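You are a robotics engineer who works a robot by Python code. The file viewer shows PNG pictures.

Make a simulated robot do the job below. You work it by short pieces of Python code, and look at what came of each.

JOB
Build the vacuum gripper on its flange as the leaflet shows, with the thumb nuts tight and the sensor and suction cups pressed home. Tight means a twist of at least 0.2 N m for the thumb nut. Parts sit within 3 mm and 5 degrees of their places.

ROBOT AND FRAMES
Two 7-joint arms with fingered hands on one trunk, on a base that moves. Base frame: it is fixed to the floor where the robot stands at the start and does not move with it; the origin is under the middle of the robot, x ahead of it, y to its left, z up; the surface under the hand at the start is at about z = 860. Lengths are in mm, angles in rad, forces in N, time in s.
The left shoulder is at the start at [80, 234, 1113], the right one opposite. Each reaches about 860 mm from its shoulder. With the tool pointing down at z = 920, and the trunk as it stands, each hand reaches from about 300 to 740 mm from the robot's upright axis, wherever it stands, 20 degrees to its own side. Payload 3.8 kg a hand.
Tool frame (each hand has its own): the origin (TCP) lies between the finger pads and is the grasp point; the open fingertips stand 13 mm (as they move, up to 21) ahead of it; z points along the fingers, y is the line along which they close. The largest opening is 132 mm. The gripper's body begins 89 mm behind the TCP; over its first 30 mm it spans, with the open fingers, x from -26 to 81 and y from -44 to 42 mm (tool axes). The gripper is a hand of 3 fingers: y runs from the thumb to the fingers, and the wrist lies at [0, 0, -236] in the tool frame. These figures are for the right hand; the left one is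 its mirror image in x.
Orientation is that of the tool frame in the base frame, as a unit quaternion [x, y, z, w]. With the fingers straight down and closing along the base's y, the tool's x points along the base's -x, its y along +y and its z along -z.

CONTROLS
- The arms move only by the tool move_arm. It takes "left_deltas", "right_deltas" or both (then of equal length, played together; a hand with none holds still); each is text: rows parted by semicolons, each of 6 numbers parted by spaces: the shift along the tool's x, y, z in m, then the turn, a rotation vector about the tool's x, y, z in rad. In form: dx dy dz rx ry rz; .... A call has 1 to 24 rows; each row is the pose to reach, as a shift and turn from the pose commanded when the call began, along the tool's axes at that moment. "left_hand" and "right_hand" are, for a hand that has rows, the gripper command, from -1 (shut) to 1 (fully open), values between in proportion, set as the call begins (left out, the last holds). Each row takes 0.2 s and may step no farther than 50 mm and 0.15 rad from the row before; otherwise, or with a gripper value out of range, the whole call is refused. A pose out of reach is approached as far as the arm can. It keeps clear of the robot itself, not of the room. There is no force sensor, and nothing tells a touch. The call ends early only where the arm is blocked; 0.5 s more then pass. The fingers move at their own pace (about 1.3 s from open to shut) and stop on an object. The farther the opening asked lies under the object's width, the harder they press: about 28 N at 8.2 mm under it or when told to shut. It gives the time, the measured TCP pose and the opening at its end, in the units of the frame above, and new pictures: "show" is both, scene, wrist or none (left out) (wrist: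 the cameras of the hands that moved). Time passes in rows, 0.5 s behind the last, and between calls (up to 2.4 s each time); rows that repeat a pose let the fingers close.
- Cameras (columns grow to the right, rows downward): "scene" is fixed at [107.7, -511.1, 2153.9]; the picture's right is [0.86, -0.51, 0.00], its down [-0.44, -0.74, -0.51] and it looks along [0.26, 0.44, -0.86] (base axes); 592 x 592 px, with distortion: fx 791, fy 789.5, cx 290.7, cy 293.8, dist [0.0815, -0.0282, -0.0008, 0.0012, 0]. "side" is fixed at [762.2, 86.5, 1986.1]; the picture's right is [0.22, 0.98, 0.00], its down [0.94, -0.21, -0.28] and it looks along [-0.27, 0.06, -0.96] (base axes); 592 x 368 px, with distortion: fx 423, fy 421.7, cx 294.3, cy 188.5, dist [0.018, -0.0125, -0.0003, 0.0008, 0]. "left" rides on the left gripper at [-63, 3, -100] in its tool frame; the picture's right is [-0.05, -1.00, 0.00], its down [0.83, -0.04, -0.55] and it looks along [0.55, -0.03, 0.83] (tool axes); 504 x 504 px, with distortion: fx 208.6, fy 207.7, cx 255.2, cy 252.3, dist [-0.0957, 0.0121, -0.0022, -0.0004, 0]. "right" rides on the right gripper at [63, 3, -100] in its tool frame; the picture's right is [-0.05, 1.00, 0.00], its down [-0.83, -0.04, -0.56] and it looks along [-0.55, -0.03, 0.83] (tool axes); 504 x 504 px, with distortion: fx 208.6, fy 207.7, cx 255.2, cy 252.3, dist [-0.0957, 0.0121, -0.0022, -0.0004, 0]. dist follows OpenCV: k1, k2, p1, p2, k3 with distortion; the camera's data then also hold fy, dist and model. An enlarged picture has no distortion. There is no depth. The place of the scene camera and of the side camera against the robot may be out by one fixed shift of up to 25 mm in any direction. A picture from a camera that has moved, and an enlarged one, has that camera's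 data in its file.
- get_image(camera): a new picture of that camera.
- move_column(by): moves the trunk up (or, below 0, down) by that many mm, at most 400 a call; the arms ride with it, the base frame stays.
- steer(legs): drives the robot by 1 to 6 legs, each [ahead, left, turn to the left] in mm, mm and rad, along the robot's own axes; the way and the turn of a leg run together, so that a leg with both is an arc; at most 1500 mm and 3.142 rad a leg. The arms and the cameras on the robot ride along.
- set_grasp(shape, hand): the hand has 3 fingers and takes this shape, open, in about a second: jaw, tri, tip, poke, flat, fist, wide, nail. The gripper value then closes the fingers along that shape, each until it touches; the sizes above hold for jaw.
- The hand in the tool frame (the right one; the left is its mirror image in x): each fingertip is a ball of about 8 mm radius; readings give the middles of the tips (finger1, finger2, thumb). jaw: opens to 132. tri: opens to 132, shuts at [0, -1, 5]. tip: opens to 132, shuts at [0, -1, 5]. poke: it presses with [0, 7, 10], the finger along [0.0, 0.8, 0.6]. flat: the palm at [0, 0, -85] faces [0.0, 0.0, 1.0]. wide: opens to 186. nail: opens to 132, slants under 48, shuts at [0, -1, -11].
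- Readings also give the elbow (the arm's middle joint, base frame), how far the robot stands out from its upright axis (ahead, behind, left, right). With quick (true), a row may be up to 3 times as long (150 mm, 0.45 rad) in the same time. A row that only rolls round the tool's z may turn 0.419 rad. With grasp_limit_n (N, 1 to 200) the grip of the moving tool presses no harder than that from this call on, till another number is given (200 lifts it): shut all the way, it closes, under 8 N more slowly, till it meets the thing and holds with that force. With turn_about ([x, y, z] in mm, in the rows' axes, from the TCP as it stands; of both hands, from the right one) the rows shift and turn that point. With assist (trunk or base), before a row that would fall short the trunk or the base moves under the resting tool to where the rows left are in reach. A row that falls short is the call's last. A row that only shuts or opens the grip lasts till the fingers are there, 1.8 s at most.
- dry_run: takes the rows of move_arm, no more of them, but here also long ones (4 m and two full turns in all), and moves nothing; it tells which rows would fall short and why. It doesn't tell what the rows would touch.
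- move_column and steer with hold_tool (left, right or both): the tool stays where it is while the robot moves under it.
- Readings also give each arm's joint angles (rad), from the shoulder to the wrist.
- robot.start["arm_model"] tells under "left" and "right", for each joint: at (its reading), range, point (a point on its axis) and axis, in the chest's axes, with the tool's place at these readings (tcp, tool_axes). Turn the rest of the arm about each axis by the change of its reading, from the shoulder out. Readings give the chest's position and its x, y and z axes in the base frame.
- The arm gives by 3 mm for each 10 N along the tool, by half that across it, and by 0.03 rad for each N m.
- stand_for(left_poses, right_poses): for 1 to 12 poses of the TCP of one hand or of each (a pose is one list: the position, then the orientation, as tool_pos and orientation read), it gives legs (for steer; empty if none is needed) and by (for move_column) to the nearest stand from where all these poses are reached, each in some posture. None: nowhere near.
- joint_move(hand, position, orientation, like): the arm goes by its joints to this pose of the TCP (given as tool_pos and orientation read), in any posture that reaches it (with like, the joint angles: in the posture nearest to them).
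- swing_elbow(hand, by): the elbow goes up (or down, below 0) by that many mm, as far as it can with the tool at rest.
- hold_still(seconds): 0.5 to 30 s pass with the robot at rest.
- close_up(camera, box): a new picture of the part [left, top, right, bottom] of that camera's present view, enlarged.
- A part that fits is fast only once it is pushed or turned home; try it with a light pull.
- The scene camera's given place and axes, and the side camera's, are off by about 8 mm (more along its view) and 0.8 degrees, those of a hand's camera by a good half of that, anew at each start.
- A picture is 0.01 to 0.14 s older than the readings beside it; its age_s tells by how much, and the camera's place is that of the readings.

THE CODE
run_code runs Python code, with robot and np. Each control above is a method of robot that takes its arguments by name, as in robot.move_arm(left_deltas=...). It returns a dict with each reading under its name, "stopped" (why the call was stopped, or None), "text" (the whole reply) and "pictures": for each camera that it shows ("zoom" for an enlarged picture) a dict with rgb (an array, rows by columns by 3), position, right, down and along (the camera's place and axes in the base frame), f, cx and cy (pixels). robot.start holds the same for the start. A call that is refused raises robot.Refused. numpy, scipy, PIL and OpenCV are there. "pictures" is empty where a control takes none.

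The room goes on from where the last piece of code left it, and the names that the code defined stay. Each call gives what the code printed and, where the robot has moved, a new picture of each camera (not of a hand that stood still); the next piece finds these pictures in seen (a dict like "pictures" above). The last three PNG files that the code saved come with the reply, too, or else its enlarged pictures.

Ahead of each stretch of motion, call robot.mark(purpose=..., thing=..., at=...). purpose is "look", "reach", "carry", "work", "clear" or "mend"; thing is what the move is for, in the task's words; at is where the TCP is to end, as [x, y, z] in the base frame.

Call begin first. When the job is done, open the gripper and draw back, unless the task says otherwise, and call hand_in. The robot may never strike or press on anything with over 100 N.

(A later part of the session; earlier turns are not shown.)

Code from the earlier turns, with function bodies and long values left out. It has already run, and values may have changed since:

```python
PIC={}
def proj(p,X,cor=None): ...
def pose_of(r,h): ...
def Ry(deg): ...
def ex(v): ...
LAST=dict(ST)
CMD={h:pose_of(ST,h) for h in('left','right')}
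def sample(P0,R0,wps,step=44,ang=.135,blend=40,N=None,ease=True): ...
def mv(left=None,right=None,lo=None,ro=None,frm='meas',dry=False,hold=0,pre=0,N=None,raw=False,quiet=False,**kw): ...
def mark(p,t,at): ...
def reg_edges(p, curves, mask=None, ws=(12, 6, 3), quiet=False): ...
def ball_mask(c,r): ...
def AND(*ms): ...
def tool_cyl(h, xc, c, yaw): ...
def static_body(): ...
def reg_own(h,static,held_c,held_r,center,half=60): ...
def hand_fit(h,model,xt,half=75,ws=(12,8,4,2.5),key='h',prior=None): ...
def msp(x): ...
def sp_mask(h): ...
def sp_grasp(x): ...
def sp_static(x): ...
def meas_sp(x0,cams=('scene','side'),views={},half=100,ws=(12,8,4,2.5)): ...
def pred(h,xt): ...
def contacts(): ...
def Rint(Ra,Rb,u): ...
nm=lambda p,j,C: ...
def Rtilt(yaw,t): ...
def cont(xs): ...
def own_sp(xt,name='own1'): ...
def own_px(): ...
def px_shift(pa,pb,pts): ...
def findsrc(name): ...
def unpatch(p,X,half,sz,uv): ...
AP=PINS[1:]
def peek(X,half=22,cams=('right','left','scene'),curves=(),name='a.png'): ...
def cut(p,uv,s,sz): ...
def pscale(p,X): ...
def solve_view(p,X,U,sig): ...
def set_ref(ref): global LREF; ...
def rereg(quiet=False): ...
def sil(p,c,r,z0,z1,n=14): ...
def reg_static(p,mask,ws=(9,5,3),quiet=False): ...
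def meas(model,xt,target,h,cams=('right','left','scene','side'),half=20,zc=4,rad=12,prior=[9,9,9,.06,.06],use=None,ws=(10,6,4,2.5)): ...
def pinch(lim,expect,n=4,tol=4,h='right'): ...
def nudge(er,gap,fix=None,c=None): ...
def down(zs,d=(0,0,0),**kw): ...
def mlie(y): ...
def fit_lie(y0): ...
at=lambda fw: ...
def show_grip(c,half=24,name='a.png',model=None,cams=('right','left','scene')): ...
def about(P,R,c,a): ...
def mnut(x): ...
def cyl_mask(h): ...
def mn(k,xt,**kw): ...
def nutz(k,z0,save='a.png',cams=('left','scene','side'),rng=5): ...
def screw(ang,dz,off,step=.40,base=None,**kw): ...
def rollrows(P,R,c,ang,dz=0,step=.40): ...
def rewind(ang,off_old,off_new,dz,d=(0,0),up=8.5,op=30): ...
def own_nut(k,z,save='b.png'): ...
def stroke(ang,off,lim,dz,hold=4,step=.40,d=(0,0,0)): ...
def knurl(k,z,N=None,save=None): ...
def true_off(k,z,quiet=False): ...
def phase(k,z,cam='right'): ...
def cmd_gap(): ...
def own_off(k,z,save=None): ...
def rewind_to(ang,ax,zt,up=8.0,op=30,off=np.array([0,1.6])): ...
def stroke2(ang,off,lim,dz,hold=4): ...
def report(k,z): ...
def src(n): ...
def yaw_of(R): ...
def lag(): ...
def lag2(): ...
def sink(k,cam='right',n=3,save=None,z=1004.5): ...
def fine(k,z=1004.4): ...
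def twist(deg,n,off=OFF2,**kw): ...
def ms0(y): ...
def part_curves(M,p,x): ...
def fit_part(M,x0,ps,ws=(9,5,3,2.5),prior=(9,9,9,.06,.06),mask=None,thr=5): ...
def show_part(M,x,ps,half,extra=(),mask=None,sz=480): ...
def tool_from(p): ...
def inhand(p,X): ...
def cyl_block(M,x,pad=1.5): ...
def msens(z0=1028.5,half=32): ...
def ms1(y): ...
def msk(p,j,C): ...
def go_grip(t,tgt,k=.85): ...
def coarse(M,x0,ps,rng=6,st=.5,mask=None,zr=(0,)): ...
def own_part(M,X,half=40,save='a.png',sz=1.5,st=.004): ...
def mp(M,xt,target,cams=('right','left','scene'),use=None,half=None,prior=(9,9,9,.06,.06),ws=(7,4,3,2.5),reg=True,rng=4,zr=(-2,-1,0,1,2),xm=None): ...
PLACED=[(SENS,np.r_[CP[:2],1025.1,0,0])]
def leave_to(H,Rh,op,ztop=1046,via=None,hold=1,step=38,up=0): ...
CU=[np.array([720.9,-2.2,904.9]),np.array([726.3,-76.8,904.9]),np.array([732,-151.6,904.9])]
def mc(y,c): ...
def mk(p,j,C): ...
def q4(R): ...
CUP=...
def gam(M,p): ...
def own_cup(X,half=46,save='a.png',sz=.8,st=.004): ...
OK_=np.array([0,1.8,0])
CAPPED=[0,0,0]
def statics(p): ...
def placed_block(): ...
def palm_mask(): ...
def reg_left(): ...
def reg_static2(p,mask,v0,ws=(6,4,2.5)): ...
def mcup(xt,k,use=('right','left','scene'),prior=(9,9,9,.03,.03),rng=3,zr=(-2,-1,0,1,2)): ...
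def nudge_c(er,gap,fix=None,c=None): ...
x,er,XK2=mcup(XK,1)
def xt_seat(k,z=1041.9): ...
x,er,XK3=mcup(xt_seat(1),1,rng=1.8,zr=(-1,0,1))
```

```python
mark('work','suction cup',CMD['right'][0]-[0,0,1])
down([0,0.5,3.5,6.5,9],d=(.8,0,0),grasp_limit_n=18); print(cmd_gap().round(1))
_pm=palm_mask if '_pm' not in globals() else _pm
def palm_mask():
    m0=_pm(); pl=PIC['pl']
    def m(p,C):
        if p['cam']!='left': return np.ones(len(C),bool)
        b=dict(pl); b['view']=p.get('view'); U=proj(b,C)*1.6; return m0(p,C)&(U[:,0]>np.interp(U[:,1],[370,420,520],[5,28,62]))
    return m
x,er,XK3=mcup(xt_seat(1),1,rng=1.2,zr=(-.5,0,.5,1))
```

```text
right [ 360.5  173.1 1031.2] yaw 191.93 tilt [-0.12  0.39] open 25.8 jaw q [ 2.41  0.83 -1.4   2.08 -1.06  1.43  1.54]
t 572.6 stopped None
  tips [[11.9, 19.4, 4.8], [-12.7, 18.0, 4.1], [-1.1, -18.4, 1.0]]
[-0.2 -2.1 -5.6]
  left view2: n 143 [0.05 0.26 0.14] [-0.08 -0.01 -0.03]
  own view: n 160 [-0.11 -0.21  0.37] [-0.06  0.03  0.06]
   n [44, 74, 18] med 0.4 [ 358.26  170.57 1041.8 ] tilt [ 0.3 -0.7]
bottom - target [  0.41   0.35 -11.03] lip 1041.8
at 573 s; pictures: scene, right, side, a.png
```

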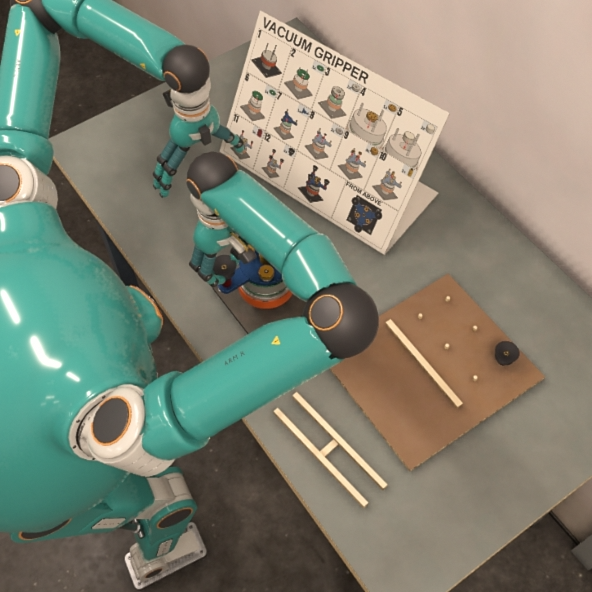

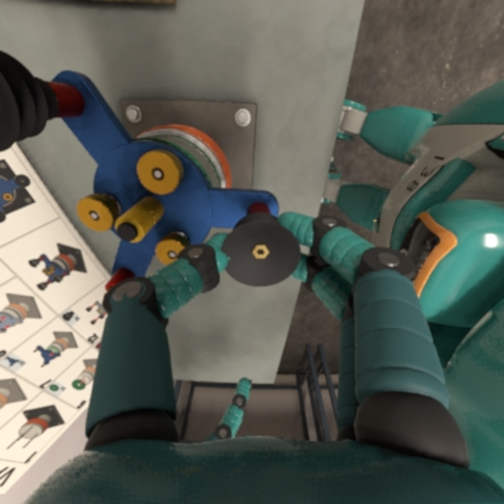

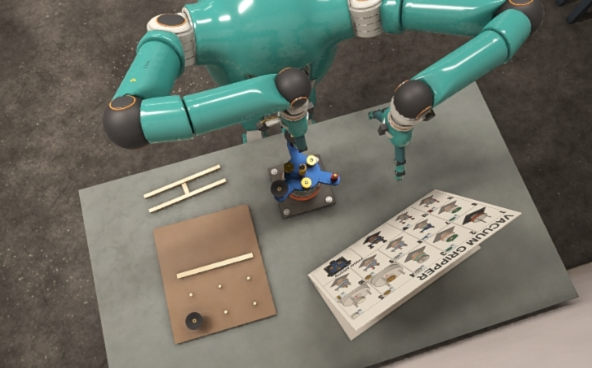

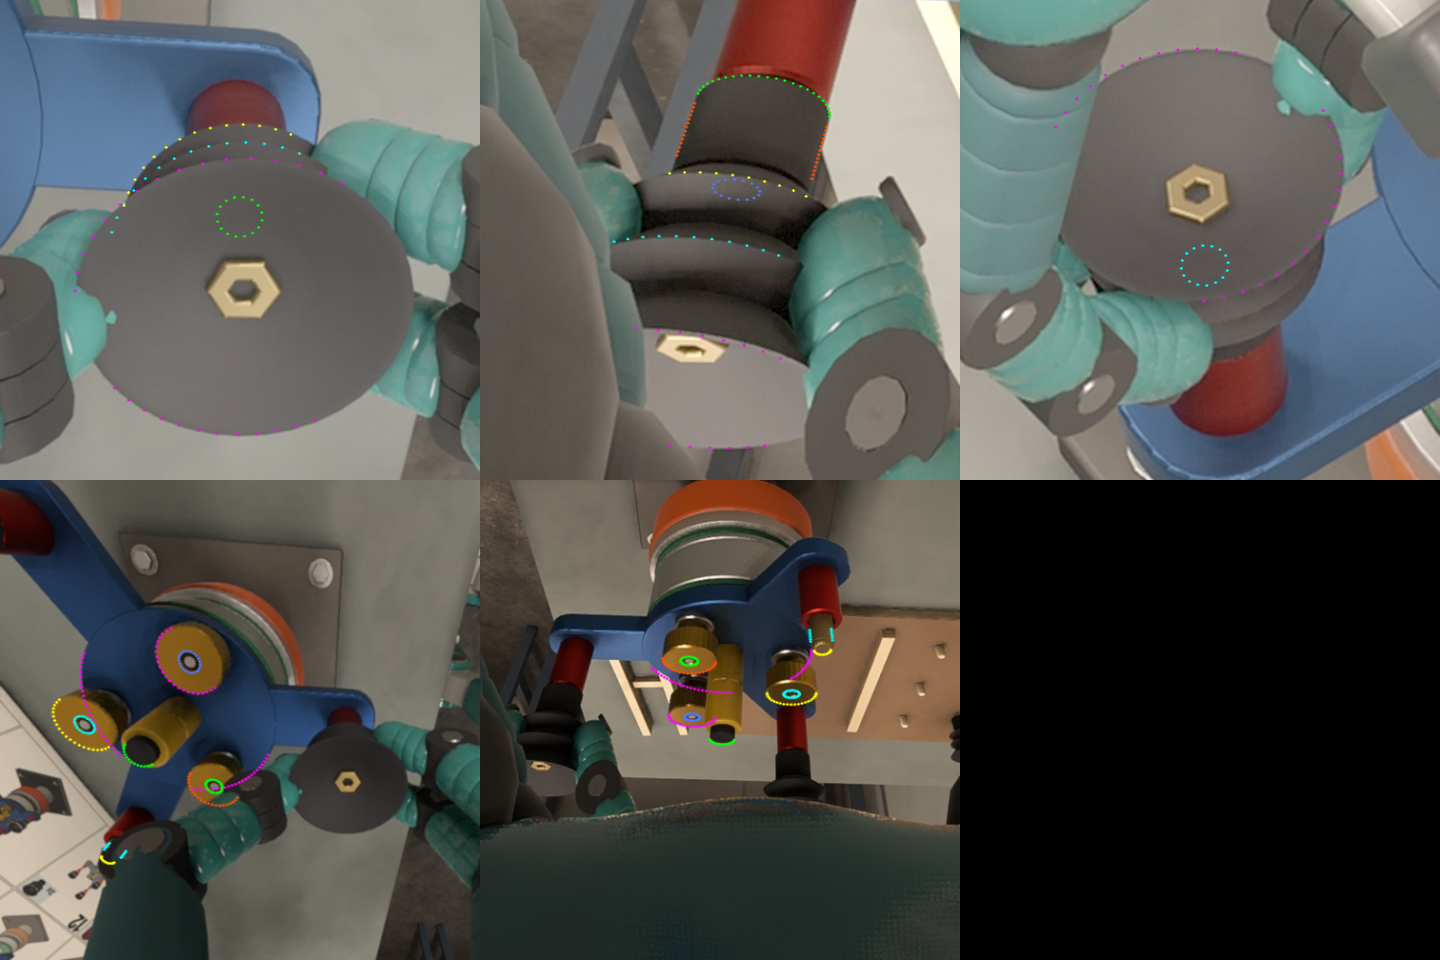

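```python
for n in ['down','leave_to','mcup','xt_seat','own_cup','go_grip','pinch','tool_cyl','nudge_c','mv','cmd_gap']:
    try: print(src(n))
    except Exception as e: print(n,e)
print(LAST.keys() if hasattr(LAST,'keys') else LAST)
print(cmd_gap())
```

```text
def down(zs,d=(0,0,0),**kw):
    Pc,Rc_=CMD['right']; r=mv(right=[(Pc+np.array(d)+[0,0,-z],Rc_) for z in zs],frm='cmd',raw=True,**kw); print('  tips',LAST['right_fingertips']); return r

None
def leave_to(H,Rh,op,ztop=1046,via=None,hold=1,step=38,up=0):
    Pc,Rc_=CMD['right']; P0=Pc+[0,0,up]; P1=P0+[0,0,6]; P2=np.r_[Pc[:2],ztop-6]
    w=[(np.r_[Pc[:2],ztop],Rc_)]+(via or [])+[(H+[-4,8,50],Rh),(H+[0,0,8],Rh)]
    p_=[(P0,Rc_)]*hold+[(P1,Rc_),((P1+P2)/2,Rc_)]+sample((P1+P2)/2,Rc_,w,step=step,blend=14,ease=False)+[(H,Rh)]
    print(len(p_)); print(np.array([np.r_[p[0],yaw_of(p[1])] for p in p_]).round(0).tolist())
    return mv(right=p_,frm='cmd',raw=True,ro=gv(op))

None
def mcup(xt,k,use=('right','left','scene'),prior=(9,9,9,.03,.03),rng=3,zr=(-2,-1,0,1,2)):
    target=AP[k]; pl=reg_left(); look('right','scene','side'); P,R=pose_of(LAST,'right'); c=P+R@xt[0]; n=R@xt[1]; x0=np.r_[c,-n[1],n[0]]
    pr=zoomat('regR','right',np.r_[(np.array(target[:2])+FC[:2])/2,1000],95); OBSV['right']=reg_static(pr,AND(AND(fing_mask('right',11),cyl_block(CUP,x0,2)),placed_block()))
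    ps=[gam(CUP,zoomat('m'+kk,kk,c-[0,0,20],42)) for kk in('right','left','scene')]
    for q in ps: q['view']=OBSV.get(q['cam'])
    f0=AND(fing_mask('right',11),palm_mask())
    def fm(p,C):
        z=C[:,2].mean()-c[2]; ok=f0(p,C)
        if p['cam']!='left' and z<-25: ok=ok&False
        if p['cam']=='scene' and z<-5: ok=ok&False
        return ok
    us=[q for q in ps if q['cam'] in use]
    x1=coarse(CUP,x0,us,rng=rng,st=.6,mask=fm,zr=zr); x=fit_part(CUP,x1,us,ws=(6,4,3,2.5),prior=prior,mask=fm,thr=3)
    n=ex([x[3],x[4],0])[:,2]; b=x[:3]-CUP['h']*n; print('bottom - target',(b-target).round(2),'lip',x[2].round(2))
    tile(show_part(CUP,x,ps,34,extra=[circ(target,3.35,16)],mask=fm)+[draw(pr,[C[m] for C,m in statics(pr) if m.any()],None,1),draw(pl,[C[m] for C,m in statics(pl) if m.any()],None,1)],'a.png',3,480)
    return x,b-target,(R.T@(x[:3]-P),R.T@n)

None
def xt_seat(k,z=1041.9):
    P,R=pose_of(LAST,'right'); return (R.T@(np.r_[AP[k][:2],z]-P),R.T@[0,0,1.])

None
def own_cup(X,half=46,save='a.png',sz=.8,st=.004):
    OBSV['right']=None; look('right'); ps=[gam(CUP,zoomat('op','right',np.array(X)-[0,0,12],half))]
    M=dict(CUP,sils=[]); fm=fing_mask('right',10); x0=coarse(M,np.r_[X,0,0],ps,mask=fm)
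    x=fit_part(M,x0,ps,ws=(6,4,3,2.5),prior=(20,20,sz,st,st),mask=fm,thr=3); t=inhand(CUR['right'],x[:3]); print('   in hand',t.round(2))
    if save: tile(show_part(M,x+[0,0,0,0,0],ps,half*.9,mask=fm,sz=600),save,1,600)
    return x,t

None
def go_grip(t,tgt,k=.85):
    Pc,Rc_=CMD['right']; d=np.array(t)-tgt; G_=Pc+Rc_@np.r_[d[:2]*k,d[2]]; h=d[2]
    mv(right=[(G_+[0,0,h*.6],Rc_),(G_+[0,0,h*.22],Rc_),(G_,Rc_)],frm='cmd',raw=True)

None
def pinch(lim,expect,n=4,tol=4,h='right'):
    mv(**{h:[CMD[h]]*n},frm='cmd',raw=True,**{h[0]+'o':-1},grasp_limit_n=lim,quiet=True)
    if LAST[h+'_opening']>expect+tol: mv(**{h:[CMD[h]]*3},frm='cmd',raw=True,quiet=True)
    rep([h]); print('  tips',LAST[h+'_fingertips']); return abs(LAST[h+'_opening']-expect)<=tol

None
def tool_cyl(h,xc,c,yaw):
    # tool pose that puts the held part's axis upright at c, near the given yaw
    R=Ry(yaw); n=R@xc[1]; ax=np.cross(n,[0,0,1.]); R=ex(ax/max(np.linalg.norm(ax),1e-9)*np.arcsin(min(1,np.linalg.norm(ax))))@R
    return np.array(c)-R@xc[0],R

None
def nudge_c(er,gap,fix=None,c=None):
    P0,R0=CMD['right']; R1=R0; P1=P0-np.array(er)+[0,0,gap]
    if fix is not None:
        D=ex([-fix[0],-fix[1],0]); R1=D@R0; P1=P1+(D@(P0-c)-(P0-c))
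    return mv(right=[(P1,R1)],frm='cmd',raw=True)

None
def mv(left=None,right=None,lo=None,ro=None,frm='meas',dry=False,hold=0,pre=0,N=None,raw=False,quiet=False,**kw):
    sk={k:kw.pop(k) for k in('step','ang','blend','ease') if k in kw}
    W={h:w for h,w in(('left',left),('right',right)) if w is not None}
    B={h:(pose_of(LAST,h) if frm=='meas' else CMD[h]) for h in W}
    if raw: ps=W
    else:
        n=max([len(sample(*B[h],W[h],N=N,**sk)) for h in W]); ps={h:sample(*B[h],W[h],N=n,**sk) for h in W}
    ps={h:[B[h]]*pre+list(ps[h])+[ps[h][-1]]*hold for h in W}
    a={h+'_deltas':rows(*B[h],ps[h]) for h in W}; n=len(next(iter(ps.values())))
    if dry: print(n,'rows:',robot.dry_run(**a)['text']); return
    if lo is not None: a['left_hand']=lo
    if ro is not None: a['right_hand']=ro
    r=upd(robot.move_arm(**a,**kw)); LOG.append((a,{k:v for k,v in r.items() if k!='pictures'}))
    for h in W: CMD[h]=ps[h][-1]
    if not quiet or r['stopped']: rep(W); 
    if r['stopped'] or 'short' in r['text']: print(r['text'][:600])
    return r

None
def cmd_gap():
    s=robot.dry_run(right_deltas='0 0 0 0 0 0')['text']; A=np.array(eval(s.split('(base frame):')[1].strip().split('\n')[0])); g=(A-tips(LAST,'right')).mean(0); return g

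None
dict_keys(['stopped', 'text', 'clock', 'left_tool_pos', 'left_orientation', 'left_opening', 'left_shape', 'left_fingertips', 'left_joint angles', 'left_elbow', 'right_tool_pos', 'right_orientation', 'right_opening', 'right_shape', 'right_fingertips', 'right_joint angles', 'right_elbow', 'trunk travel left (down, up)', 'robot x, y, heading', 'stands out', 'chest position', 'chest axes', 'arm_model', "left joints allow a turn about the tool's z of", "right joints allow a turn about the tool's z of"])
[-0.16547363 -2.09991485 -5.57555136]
at 573 s; pictures: scene, side
```

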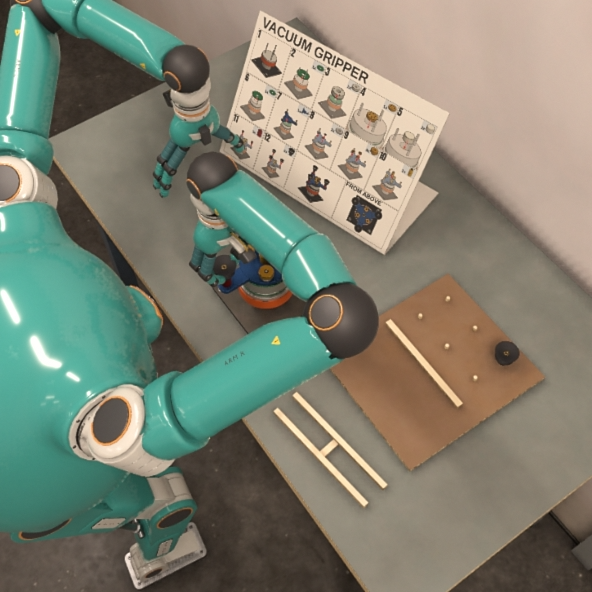

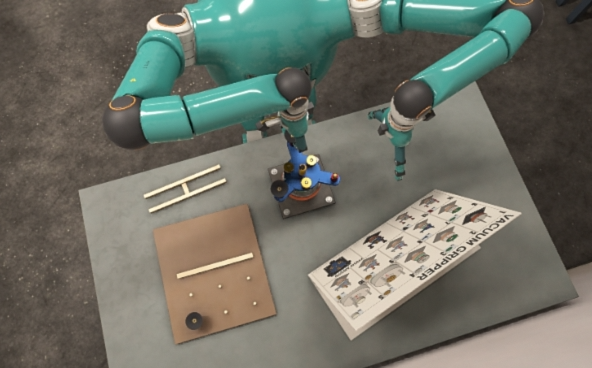

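```python
P,R=pose_of(LAST,'right')
mark('work','suction cup',P+[0,0,1])
down([-5,-7.5,-9],grasp_limit_n=8); print(cmd_gap())
x,er,XK2=mcup(xt_seat(1),1,rng=1.2,zr=(-.5,0,.5,1))
```

```text
right [ 360.1  172.6 1032.6] yaw 191.93 tilt [-0.03  0.32] open 23.6 jaw q [ 2.42  0.83 -1.4   2.08 -1.05  1.44  1.54]
t 573.7 stopped None
  tips [[11.4, 19.3, 4.4], [-12.1, 18.9, 4.5], [-0.1, -19.2, 4.5]]
[-0.17902586 -1.24360962  2.20215036]
  left view2: n 140 [0.14 0.31 0.08] [-0.11 -0.01 -0.03]
  own view: n 154 [ 0.1   0.25 -0.21] [-0.01  0.1   0.06]
   n [43, 80, 22] med 0.3 [ 358.5   170.21 1041.86] tilt [0.  0.1]
bottom - target [  0.13  -0.15 -10.97] lip 1041.86
at 574 s; pictures: scene, side, a.png
```

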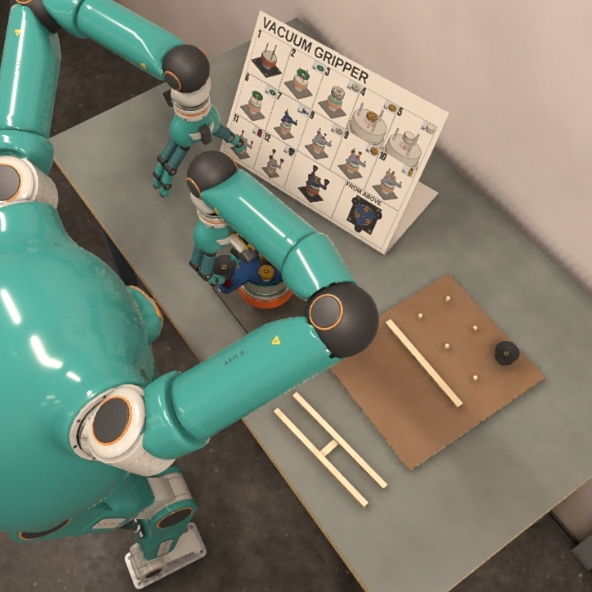

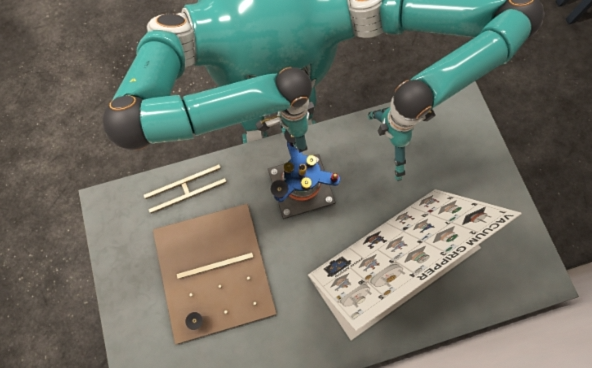

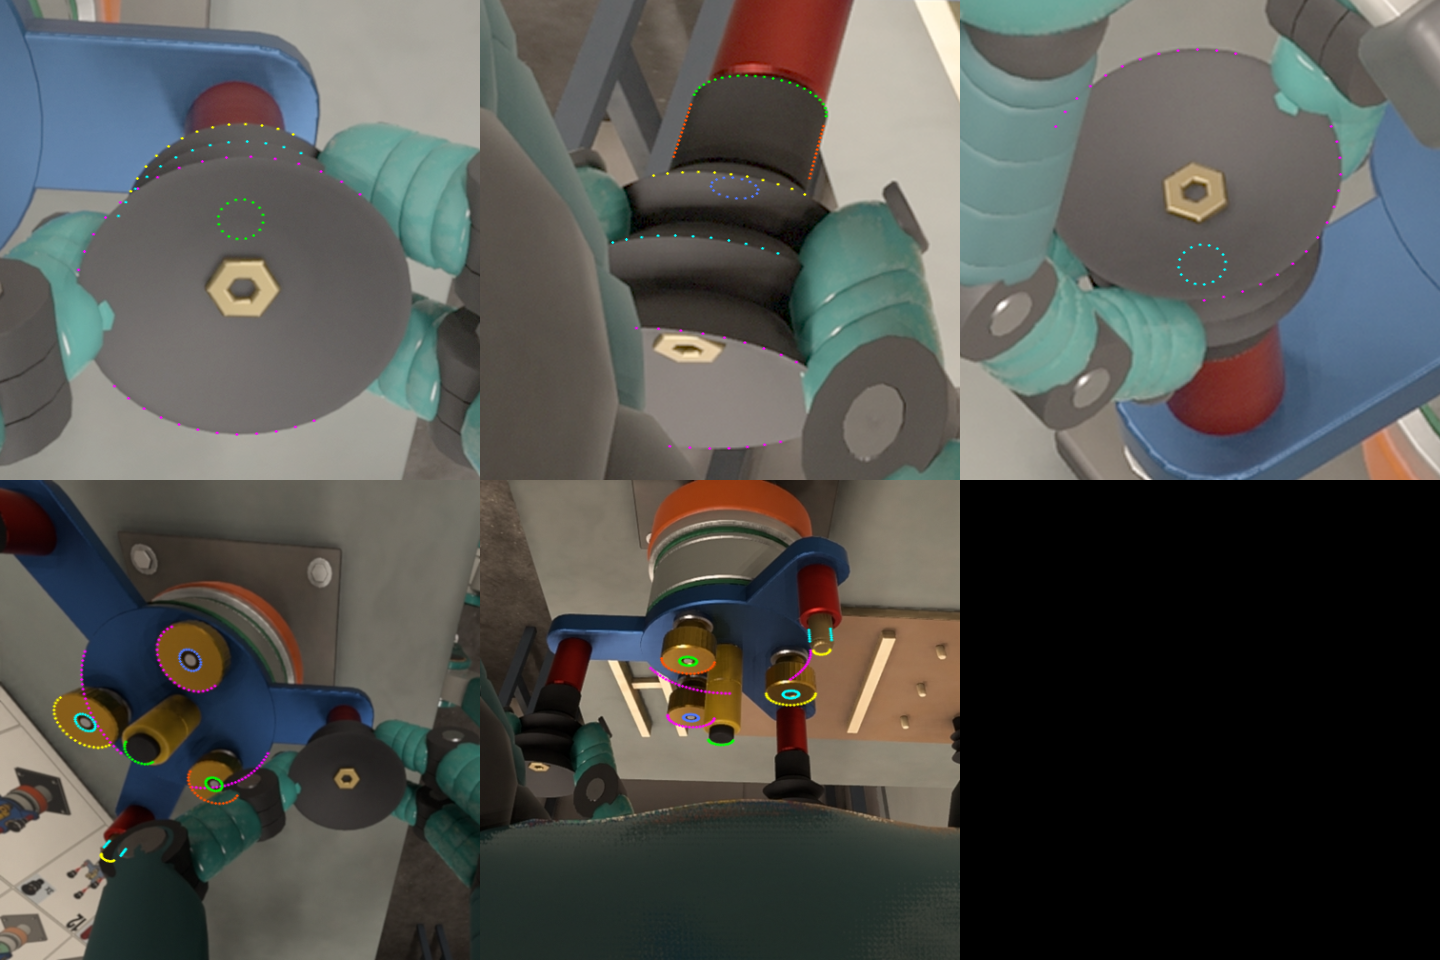

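```python
PLACED.append((CUP,np.r_[AP[1][:2],1041.9,0,0]))
print(src('Ry')); print(src('Rtilt')); print(src('sample'))
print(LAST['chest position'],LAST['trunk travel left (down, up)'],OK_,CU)
def Rlean(yaw,deg):
    R=Ry(yaw); return R@ex([0,-np.radians(deg),0])
print(Rlean(186,5).round(3))
for deg in (0,2,3,4,6):
    Rh=Rlean(186,deg); G=CU[2]-Rh@np.array([.1,1.8,-4.6]); H=G+[0,0,19]
    Pc,Rc_=CMD['right']
    w=[(np.r_[Pc[:2],1072],Rc_),(np.array([425,45,1065.]),Rc_),(H+[-30,20,60],Rh),(H,Rh),(G,Rh)]
    print(deg); mv(right=w,frm='cmd',raw=True,dry=True)
```

```text
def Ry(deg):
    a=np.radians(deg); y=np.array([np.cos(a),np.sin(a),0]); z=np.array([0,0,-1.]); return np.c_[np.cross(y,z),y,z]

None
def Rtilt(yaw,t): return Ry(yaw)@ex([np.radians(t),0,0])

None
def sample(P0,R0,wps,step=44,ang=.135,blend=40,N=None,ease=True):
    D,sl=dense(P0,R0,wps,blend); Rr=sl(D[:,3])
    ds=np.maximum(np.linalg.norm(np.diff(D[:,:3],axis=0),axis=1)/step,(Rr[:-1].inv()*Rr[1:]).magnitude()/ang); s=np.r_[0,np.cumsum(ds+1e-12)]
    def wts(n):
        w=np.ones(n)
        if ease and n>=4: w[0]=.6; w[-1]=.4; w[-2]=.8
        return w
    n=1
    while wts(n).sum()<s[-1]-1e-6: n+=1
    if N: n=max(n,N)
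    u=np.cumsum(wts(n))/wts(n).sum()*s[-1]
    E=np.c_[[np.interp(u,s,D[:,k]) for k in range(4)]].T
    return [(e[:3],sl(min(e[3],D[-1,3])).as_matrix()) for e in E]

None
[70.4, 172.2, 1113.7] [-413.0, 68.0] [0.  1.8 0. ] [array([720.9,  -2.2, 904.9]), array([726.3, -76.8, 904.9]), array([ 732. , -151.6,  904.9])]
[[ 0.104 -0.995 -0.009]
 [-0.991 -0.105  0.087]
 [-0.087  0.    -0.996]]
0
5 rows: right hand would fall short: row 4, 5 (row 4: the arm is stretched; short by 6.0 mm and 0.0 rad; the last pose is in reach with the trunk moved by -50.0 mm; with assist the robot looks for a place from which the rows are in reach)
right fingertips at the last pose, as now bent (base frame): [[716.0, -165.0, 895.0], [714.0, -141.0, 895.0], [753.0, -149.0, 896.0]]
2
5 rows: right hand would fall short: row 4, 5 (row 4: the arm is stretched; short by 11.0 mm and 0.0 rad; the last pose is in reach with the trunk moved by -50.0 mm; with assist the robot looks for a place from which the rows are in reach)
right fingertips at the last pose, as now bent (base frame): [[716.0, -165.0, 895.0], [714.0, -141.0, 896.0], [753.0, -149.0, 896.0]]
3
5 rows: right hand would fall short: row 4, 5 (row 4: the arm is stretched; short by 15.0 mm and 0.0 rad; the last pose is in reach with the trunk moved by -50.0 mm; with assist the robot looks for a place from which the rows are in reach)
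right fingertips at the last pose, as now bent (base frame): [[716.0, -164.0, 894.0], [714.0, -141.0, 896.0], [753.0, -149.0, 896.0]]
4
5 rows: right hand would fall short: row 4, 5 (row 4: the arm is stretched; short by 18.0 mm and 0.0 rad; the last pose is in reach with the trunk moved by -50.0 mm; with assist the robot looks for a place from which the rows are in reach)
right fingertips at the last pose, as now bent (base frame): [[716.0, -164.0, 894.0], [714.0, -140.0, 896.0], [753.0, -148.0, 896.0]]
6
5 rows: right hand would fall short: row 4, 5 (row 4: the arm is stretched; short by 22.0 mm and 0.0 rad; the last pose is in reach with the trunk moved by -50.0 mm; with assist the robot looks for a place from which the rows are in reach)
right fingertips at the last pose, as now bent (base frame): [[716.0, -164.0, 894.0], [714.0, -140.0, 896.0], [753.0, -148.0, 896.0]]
at 574 s; pictures: scene, side
```

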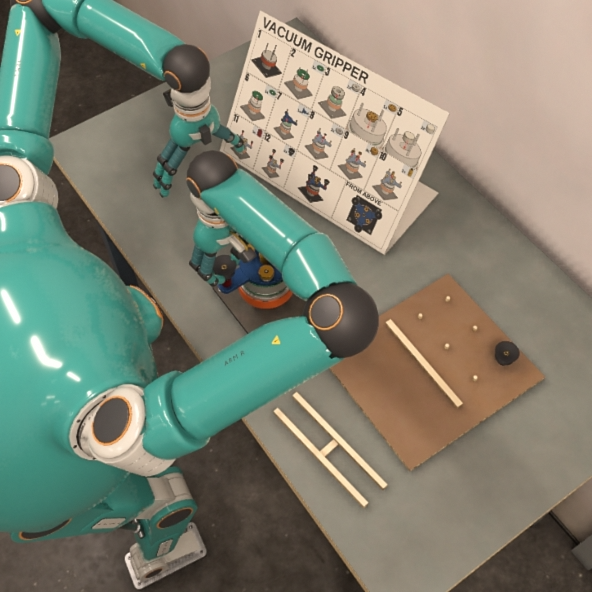

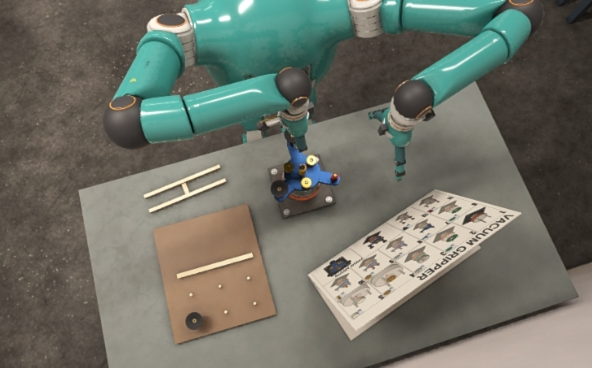

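```python
for deg in (2,3,4):
    Rh=Rtilt(186,deg); G=CU[2]-Rh@np.array([.1,1.8,-4.6]); H=G+[0,0,19]
    Pc,Rc_=CMD['right']
    w=[(np.r_[Pc[:2],1072],Rc_),(np.array([425,45,1065.]),Rc_),(H+[-30,20,60],Rh),(H+[-4,8,50],Rh),(H,Rh),(G,Rh),(G+[0,0,20],Rh),(np.array([580,40,1070.]),Ry(190)),(AP[0]+[0,0,70],Ry(195)),(AP[0]+[0,0,12],Ry(195))]
    print(deg,Rh[:,2].round(3)); mv(right=w,frm='cmd',raw=True,dry=True)
print(src('mark'),src('gv'))
```

```text
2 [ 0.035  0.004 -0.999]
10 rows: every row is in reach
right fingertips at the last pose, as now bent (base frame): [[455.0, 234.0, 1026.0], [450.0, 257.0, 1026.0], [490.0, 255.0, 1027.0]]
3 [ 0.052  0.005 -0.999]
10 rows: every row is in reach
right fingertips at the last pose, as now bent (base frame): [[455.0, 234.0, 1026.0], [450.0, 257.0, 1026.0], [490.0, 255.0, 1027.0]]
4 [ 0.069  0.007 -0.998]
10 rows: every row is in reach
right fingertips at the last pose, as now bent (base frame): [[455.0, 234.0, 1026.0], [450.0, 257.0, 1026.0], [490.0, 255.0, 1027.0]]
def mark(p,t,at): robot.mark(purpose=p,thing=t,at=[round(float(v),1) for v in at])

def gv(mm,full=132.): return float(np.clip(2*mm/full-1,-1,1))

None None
at 574 s; pictures: scene, side
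```

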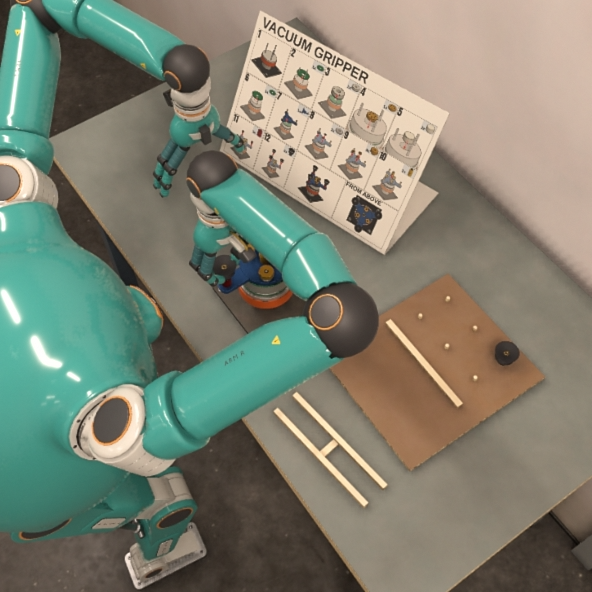

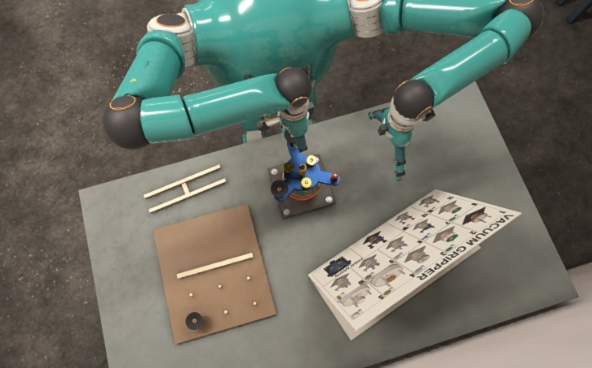

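```python
Rh=Rtilt(186,3); G=CU[2]-Rh@np.array([.1,1.8,-4.6]); H=CU[2]+[0,0,19]-Rh@OK_
mark('reach','suction cup',H)
Pc,Rc_=CMD['right']
leave_to(H,Rh,52,ztop=1072,via=[(np.array([470,45,1072.]),Ry(190))],up=-2,hold=2,step=42)
x,t=own_cup(CU[2])
```

```text
19
[[360.0, 172.0, 1032.0, 192.0], [360.0, 172.0, 1032.0, 192.0], [360.0, 172.0, 1038.0, 192.0], [360.0, 172.0, 1052.0, 192.0], [376.0, 154.0, 1072.0, 192.0], [402.0, 123.0, 1072.0, 191.0], [428.0, 93.0, 1072.0, 191.0], [454.0, 63.0, 1072.0, 190.0], [483.0, 36.0, 1067.0, 190.0], [514.0, 13.0, 1056.0, 189.0], [545.0, -9.0, 1044.0, 189.0], [575.0, -31.0, 1032.0, 188.0], [606.0, -54.0, 1021.0, 188.0], [637.0, -76.0, 1009.0, 187.0], [668.0, -99.0, 997.0, 187.0], [699.0, -121.0, 986.0, 186.0], [728.0, -143.0, 970.0, 186.0], [734.0, -151.0, 932.0, 186.0], [734.0, -151.0, 924.0, 186.0]]
right [ 732.8 -151.2  923.4] yaw 186.25 tilt [2.99 0.24] open 51.7 jaw q [ 1.94  0.82 -1.5   0.53 -1.36  1.52  0.02]
t 578.0 stopped None
   n [69] med 0.14 [ 731.67 -152.15  904.39] tilt [-0.1  0. ]
   in hand [ 0.77  2.86 18.67]
at 578 s; pictures: scene, right, side, a.png
```

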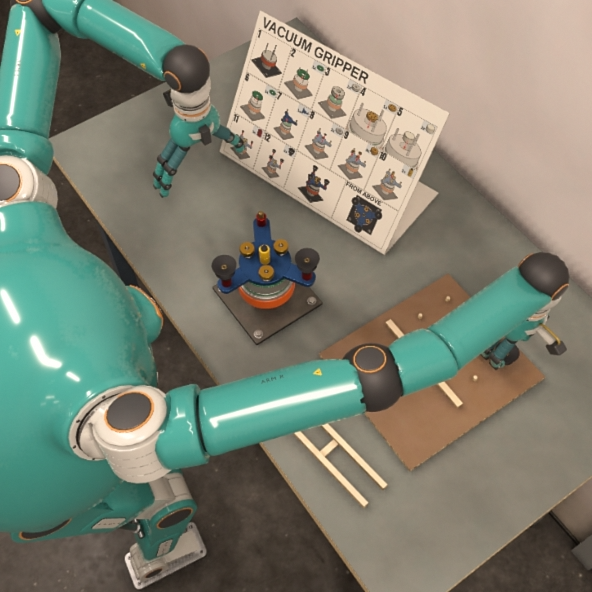

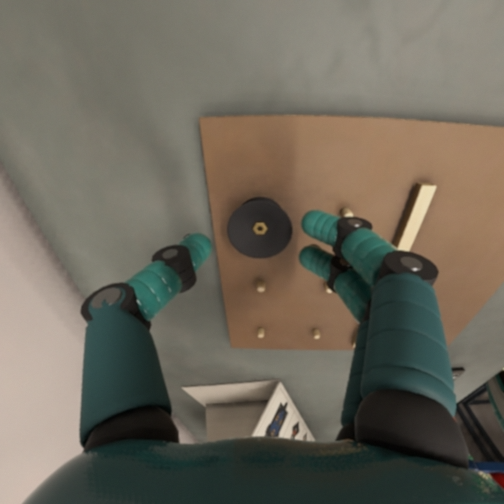

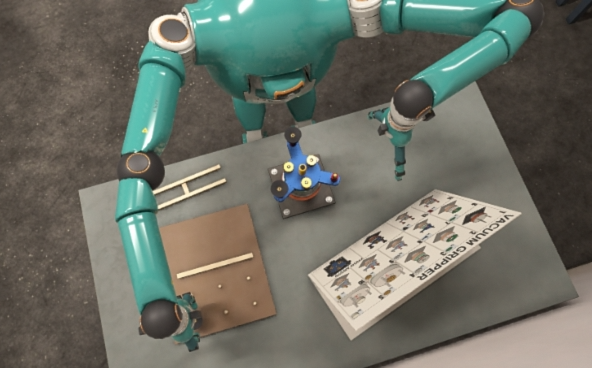

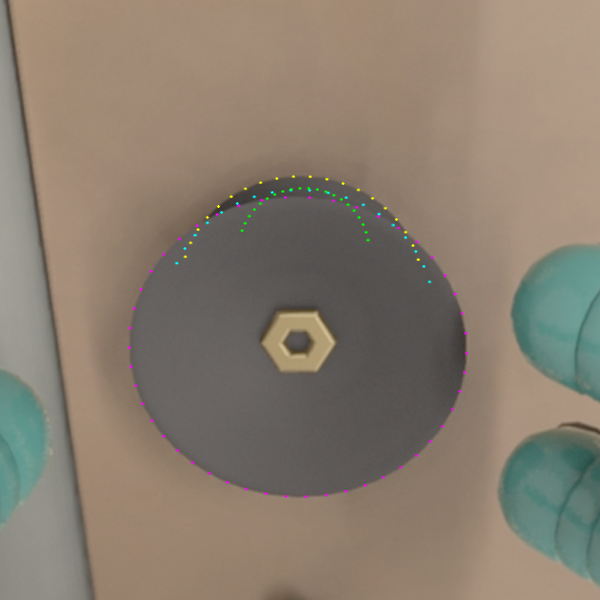

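```python
mark('reach','suction cup',G)
go_grip(t,[.1,1.3,-4.6]); ok=pinch(6,33,5,tol=6); print(ok,cmd_gap())
x,t=own_cup(CU[2],st=.02)
```

```text
right [ 733.5 -152.4  899.8] yaw 186.33 tilt [2.99 0.25] open 51.7 jaw q [ 1.9   0.82 -1.5   0.55 -1.36  1.48  0.02]
t 578.8 stopped None
right [ 733.5 -152.3  900.1] yaw 186.33 tilt [2.99 0.25] open 30.9 jaw q [ 1.9   0.82 -1.5   0.55 -1.36  1.48  0.02]
t 580.7 stopped None
  tips [[12.1, 23.7, 6.3], [-12.5, 23.6, 4.5], [-0.3, -24.8, 4.4]]
True [1.03901143 0.538237   0.3522533 ]
   n [59] med 0.13 [ 732.2  -153.02  905.32] tilt [ 0.1 -0.2]
   in hand [ 0.4   1.57 -4.68]
at 581 s; pictures: scene, right, side, a.png
```

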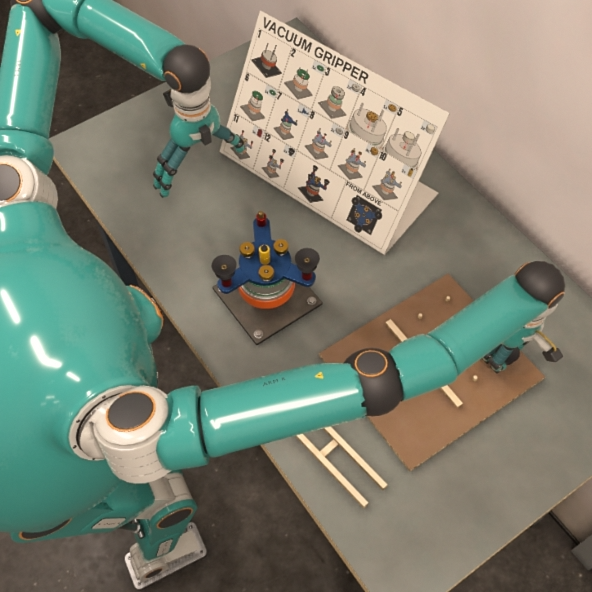

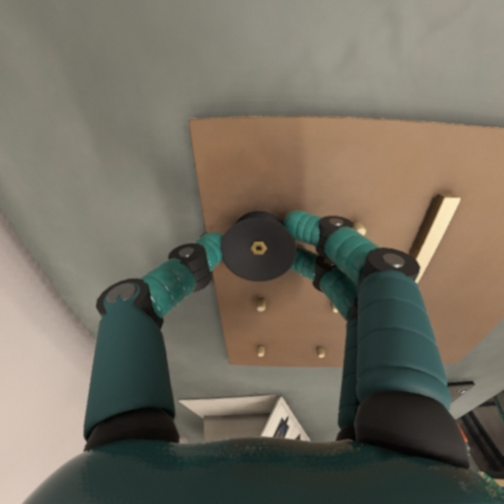

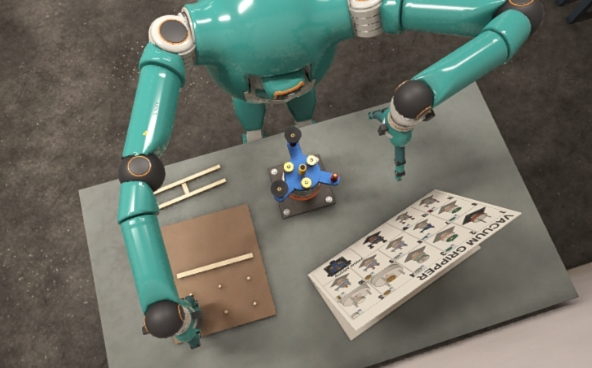

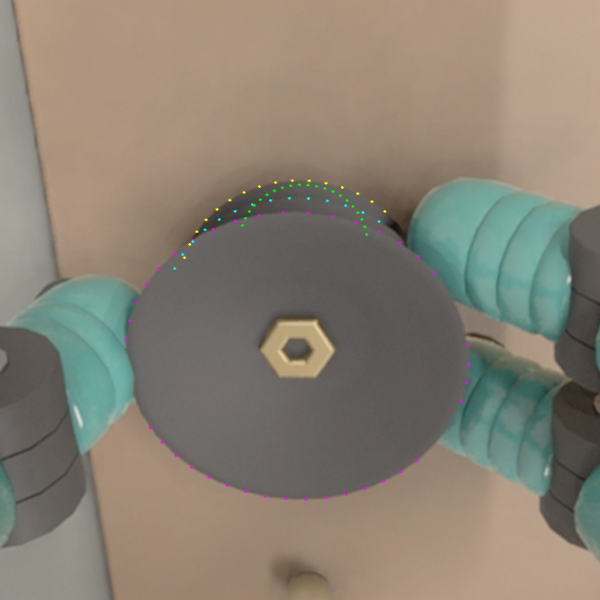

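```python
Pc,Rc_=CMD['right']; P,R=pose_of(LAST,'right')
XK=(np.array([.4,1.6,-4.8]),R.T@[0,0,1.])
HP,HR=tool_cyl('right',XK,AP[0]+[0,0,34.9+6],195)
mark('carry','suction cup',HP)
P0=Pc+[-.6,-.3,0]
p_=[(P0+[0,0,z],Rc_) for z in (4,10,17)]
w=[(P0+[-6,6,34],Rc_),(np.array([630,5,1045.]),Rtilt(190,3))]
p_+=sample(P0+[0,0,17],Rc_,w,step=26,blend=20,ease=False)
print(len(p_)); mv(right=p_,frm='cmd',raw=True,dry=True)
mv(right=p_,frm='cmd',raw=True)
P,R=pose_of(LAST,'right'); x,t=own_cup(P+R@XK[0],st=.06,sz=1.5); print(LAST['right_fingertips'])
```

```text
12
12 rows: every row is in reach
right fingertips at the last pose, as now bent (base frame): [[609.0, -11.0, 1038.0], [605.0, 13.0, 1039.0], [655.0, 9.0, 1043.0]]
right [ 629.9    4.3 1045.5] yaw 189.81 tilt [2.79 0.65] open 31.6 jaw q [ 2.22  0.99 -1.48  1.3  -1.25  1.64  0.62]
t 583.6 stopped None
   n [59] med 0.17 [ 628.77    4.4  1050.88] tilt [0.7 0.2]
   in hand [ 0.29  1.47 -4.93]
[[12.3, 23.5, 4.9], [-12.5, 23.6, 4.5], [-0.3, -24.8, 4.4]]
at 584 s; pictures: scene, right, side, a.png
```

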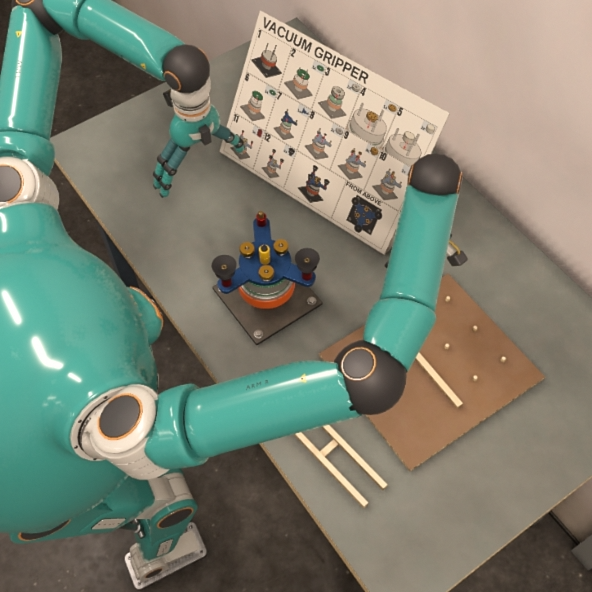

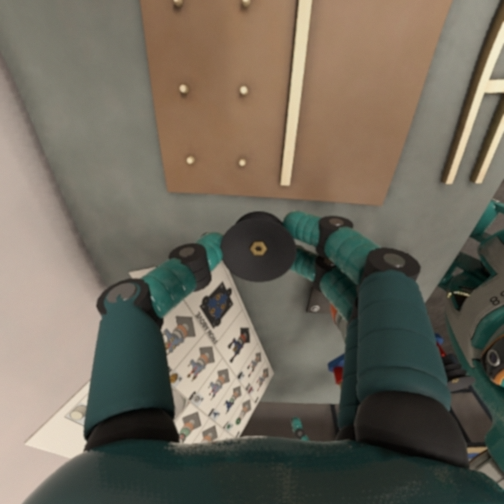

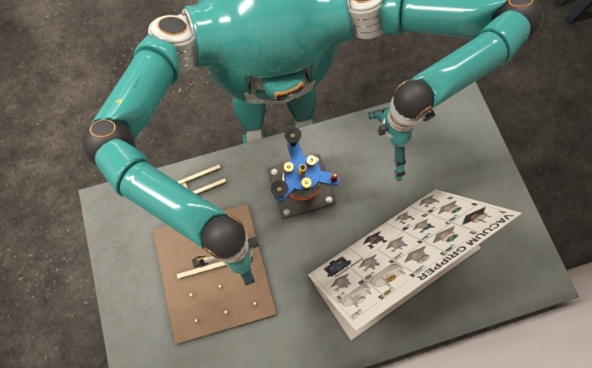

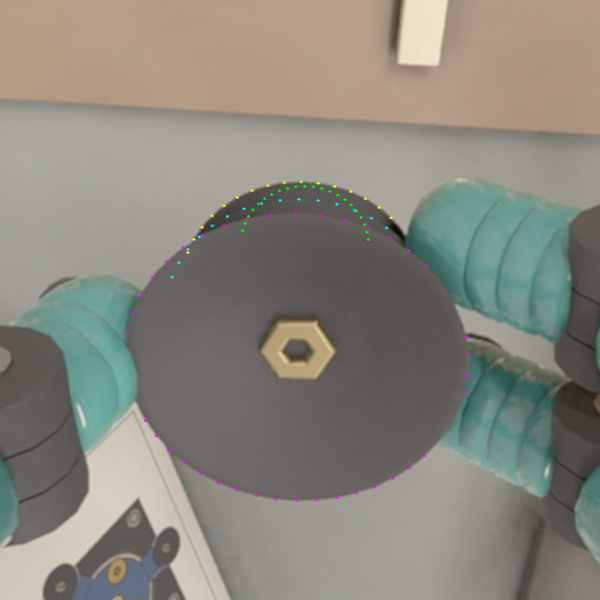

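```python
Pc,Rc_=CMD['right']; P,R=pose_of(LAST,'right')
XK=(np.array([.35,1.5,-4.9]),R.T@ex([x[3]*.6,x[4]*.6,0])[:,2]); print(XK)
HP,HR=tool_cyl('right',XK,AP[0]+[0,0,34.9+6],195)
mark('carry','suction cup',HP)
w=[(np.array([560,120,1072.]),Rtilt(192,3)),(HP+[8,-12,16],HR),(HP,HR)]
p_=sample(Pc,Rc_,w,step=26,blend=20)
print(len(p_),np.array([p[0] for p in p_]).round(0).tolist()); mv(right=p_,frm='cmd',raw=True,dry=True)
mv(right=p_,frm='cmd',raw=True)
x,er,XK2=mcup(XK,0)
```

```text
(array([ 0.35,  1.5 , -4.9 ]), array([ 0.00473133, -0.05087979, -0.99869358]))
13 [[622.0, 18.0, 1048.0], [609.0, 39.0, 1053.0], [596.0, 60.0, 1058.0], [583.0, 82.0, 1063.0], [570.0, 103.0, 1068.0], [557.0, 124.0, 1071.0], [543.0, 146.0, 1072.0], [529.0, 167.0, 1071.0], [515.0, 188.0, 1071.0], [501.0, 209.0, 1071.0], [487.0, 231.0, 1070.0], [477.0, 246.0, 1062.0], [473.0, 251.0, 1054.0]]
13 rows: every row is in reach
right fingertips at the last pose, as now bent (base frame): [[454.0, 234.0, 1049.0], [447.0, 257.0, 1049.0], [498.0, 258.0, 1052.0]]
right [ 473.4  251.2 1055.4] yaw 194.63 tilt [2.85 0.69] open 31.6 jaw q [ 2.41  0.57 -1.41  1.51 -1.14  1.57  1.2 ]
t 586.7 stopped None
  left view2: n 131 [-0.13  0.63  0.49] [-0.1  -0.13 -0.13]
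  own view: n 212 [ 0.35 -0.34  0.71] [ 0.11  0.04 -0.  ]
   n [55, 104, 22] med 0.41 [ 471.88  250.37 1061.23] tilt [0.3 0.1]
bottom - target [ 0.6  -0.05  8.4 ] lip 1061.23
at 587 s; pictures: scene, right, side, a.png
```

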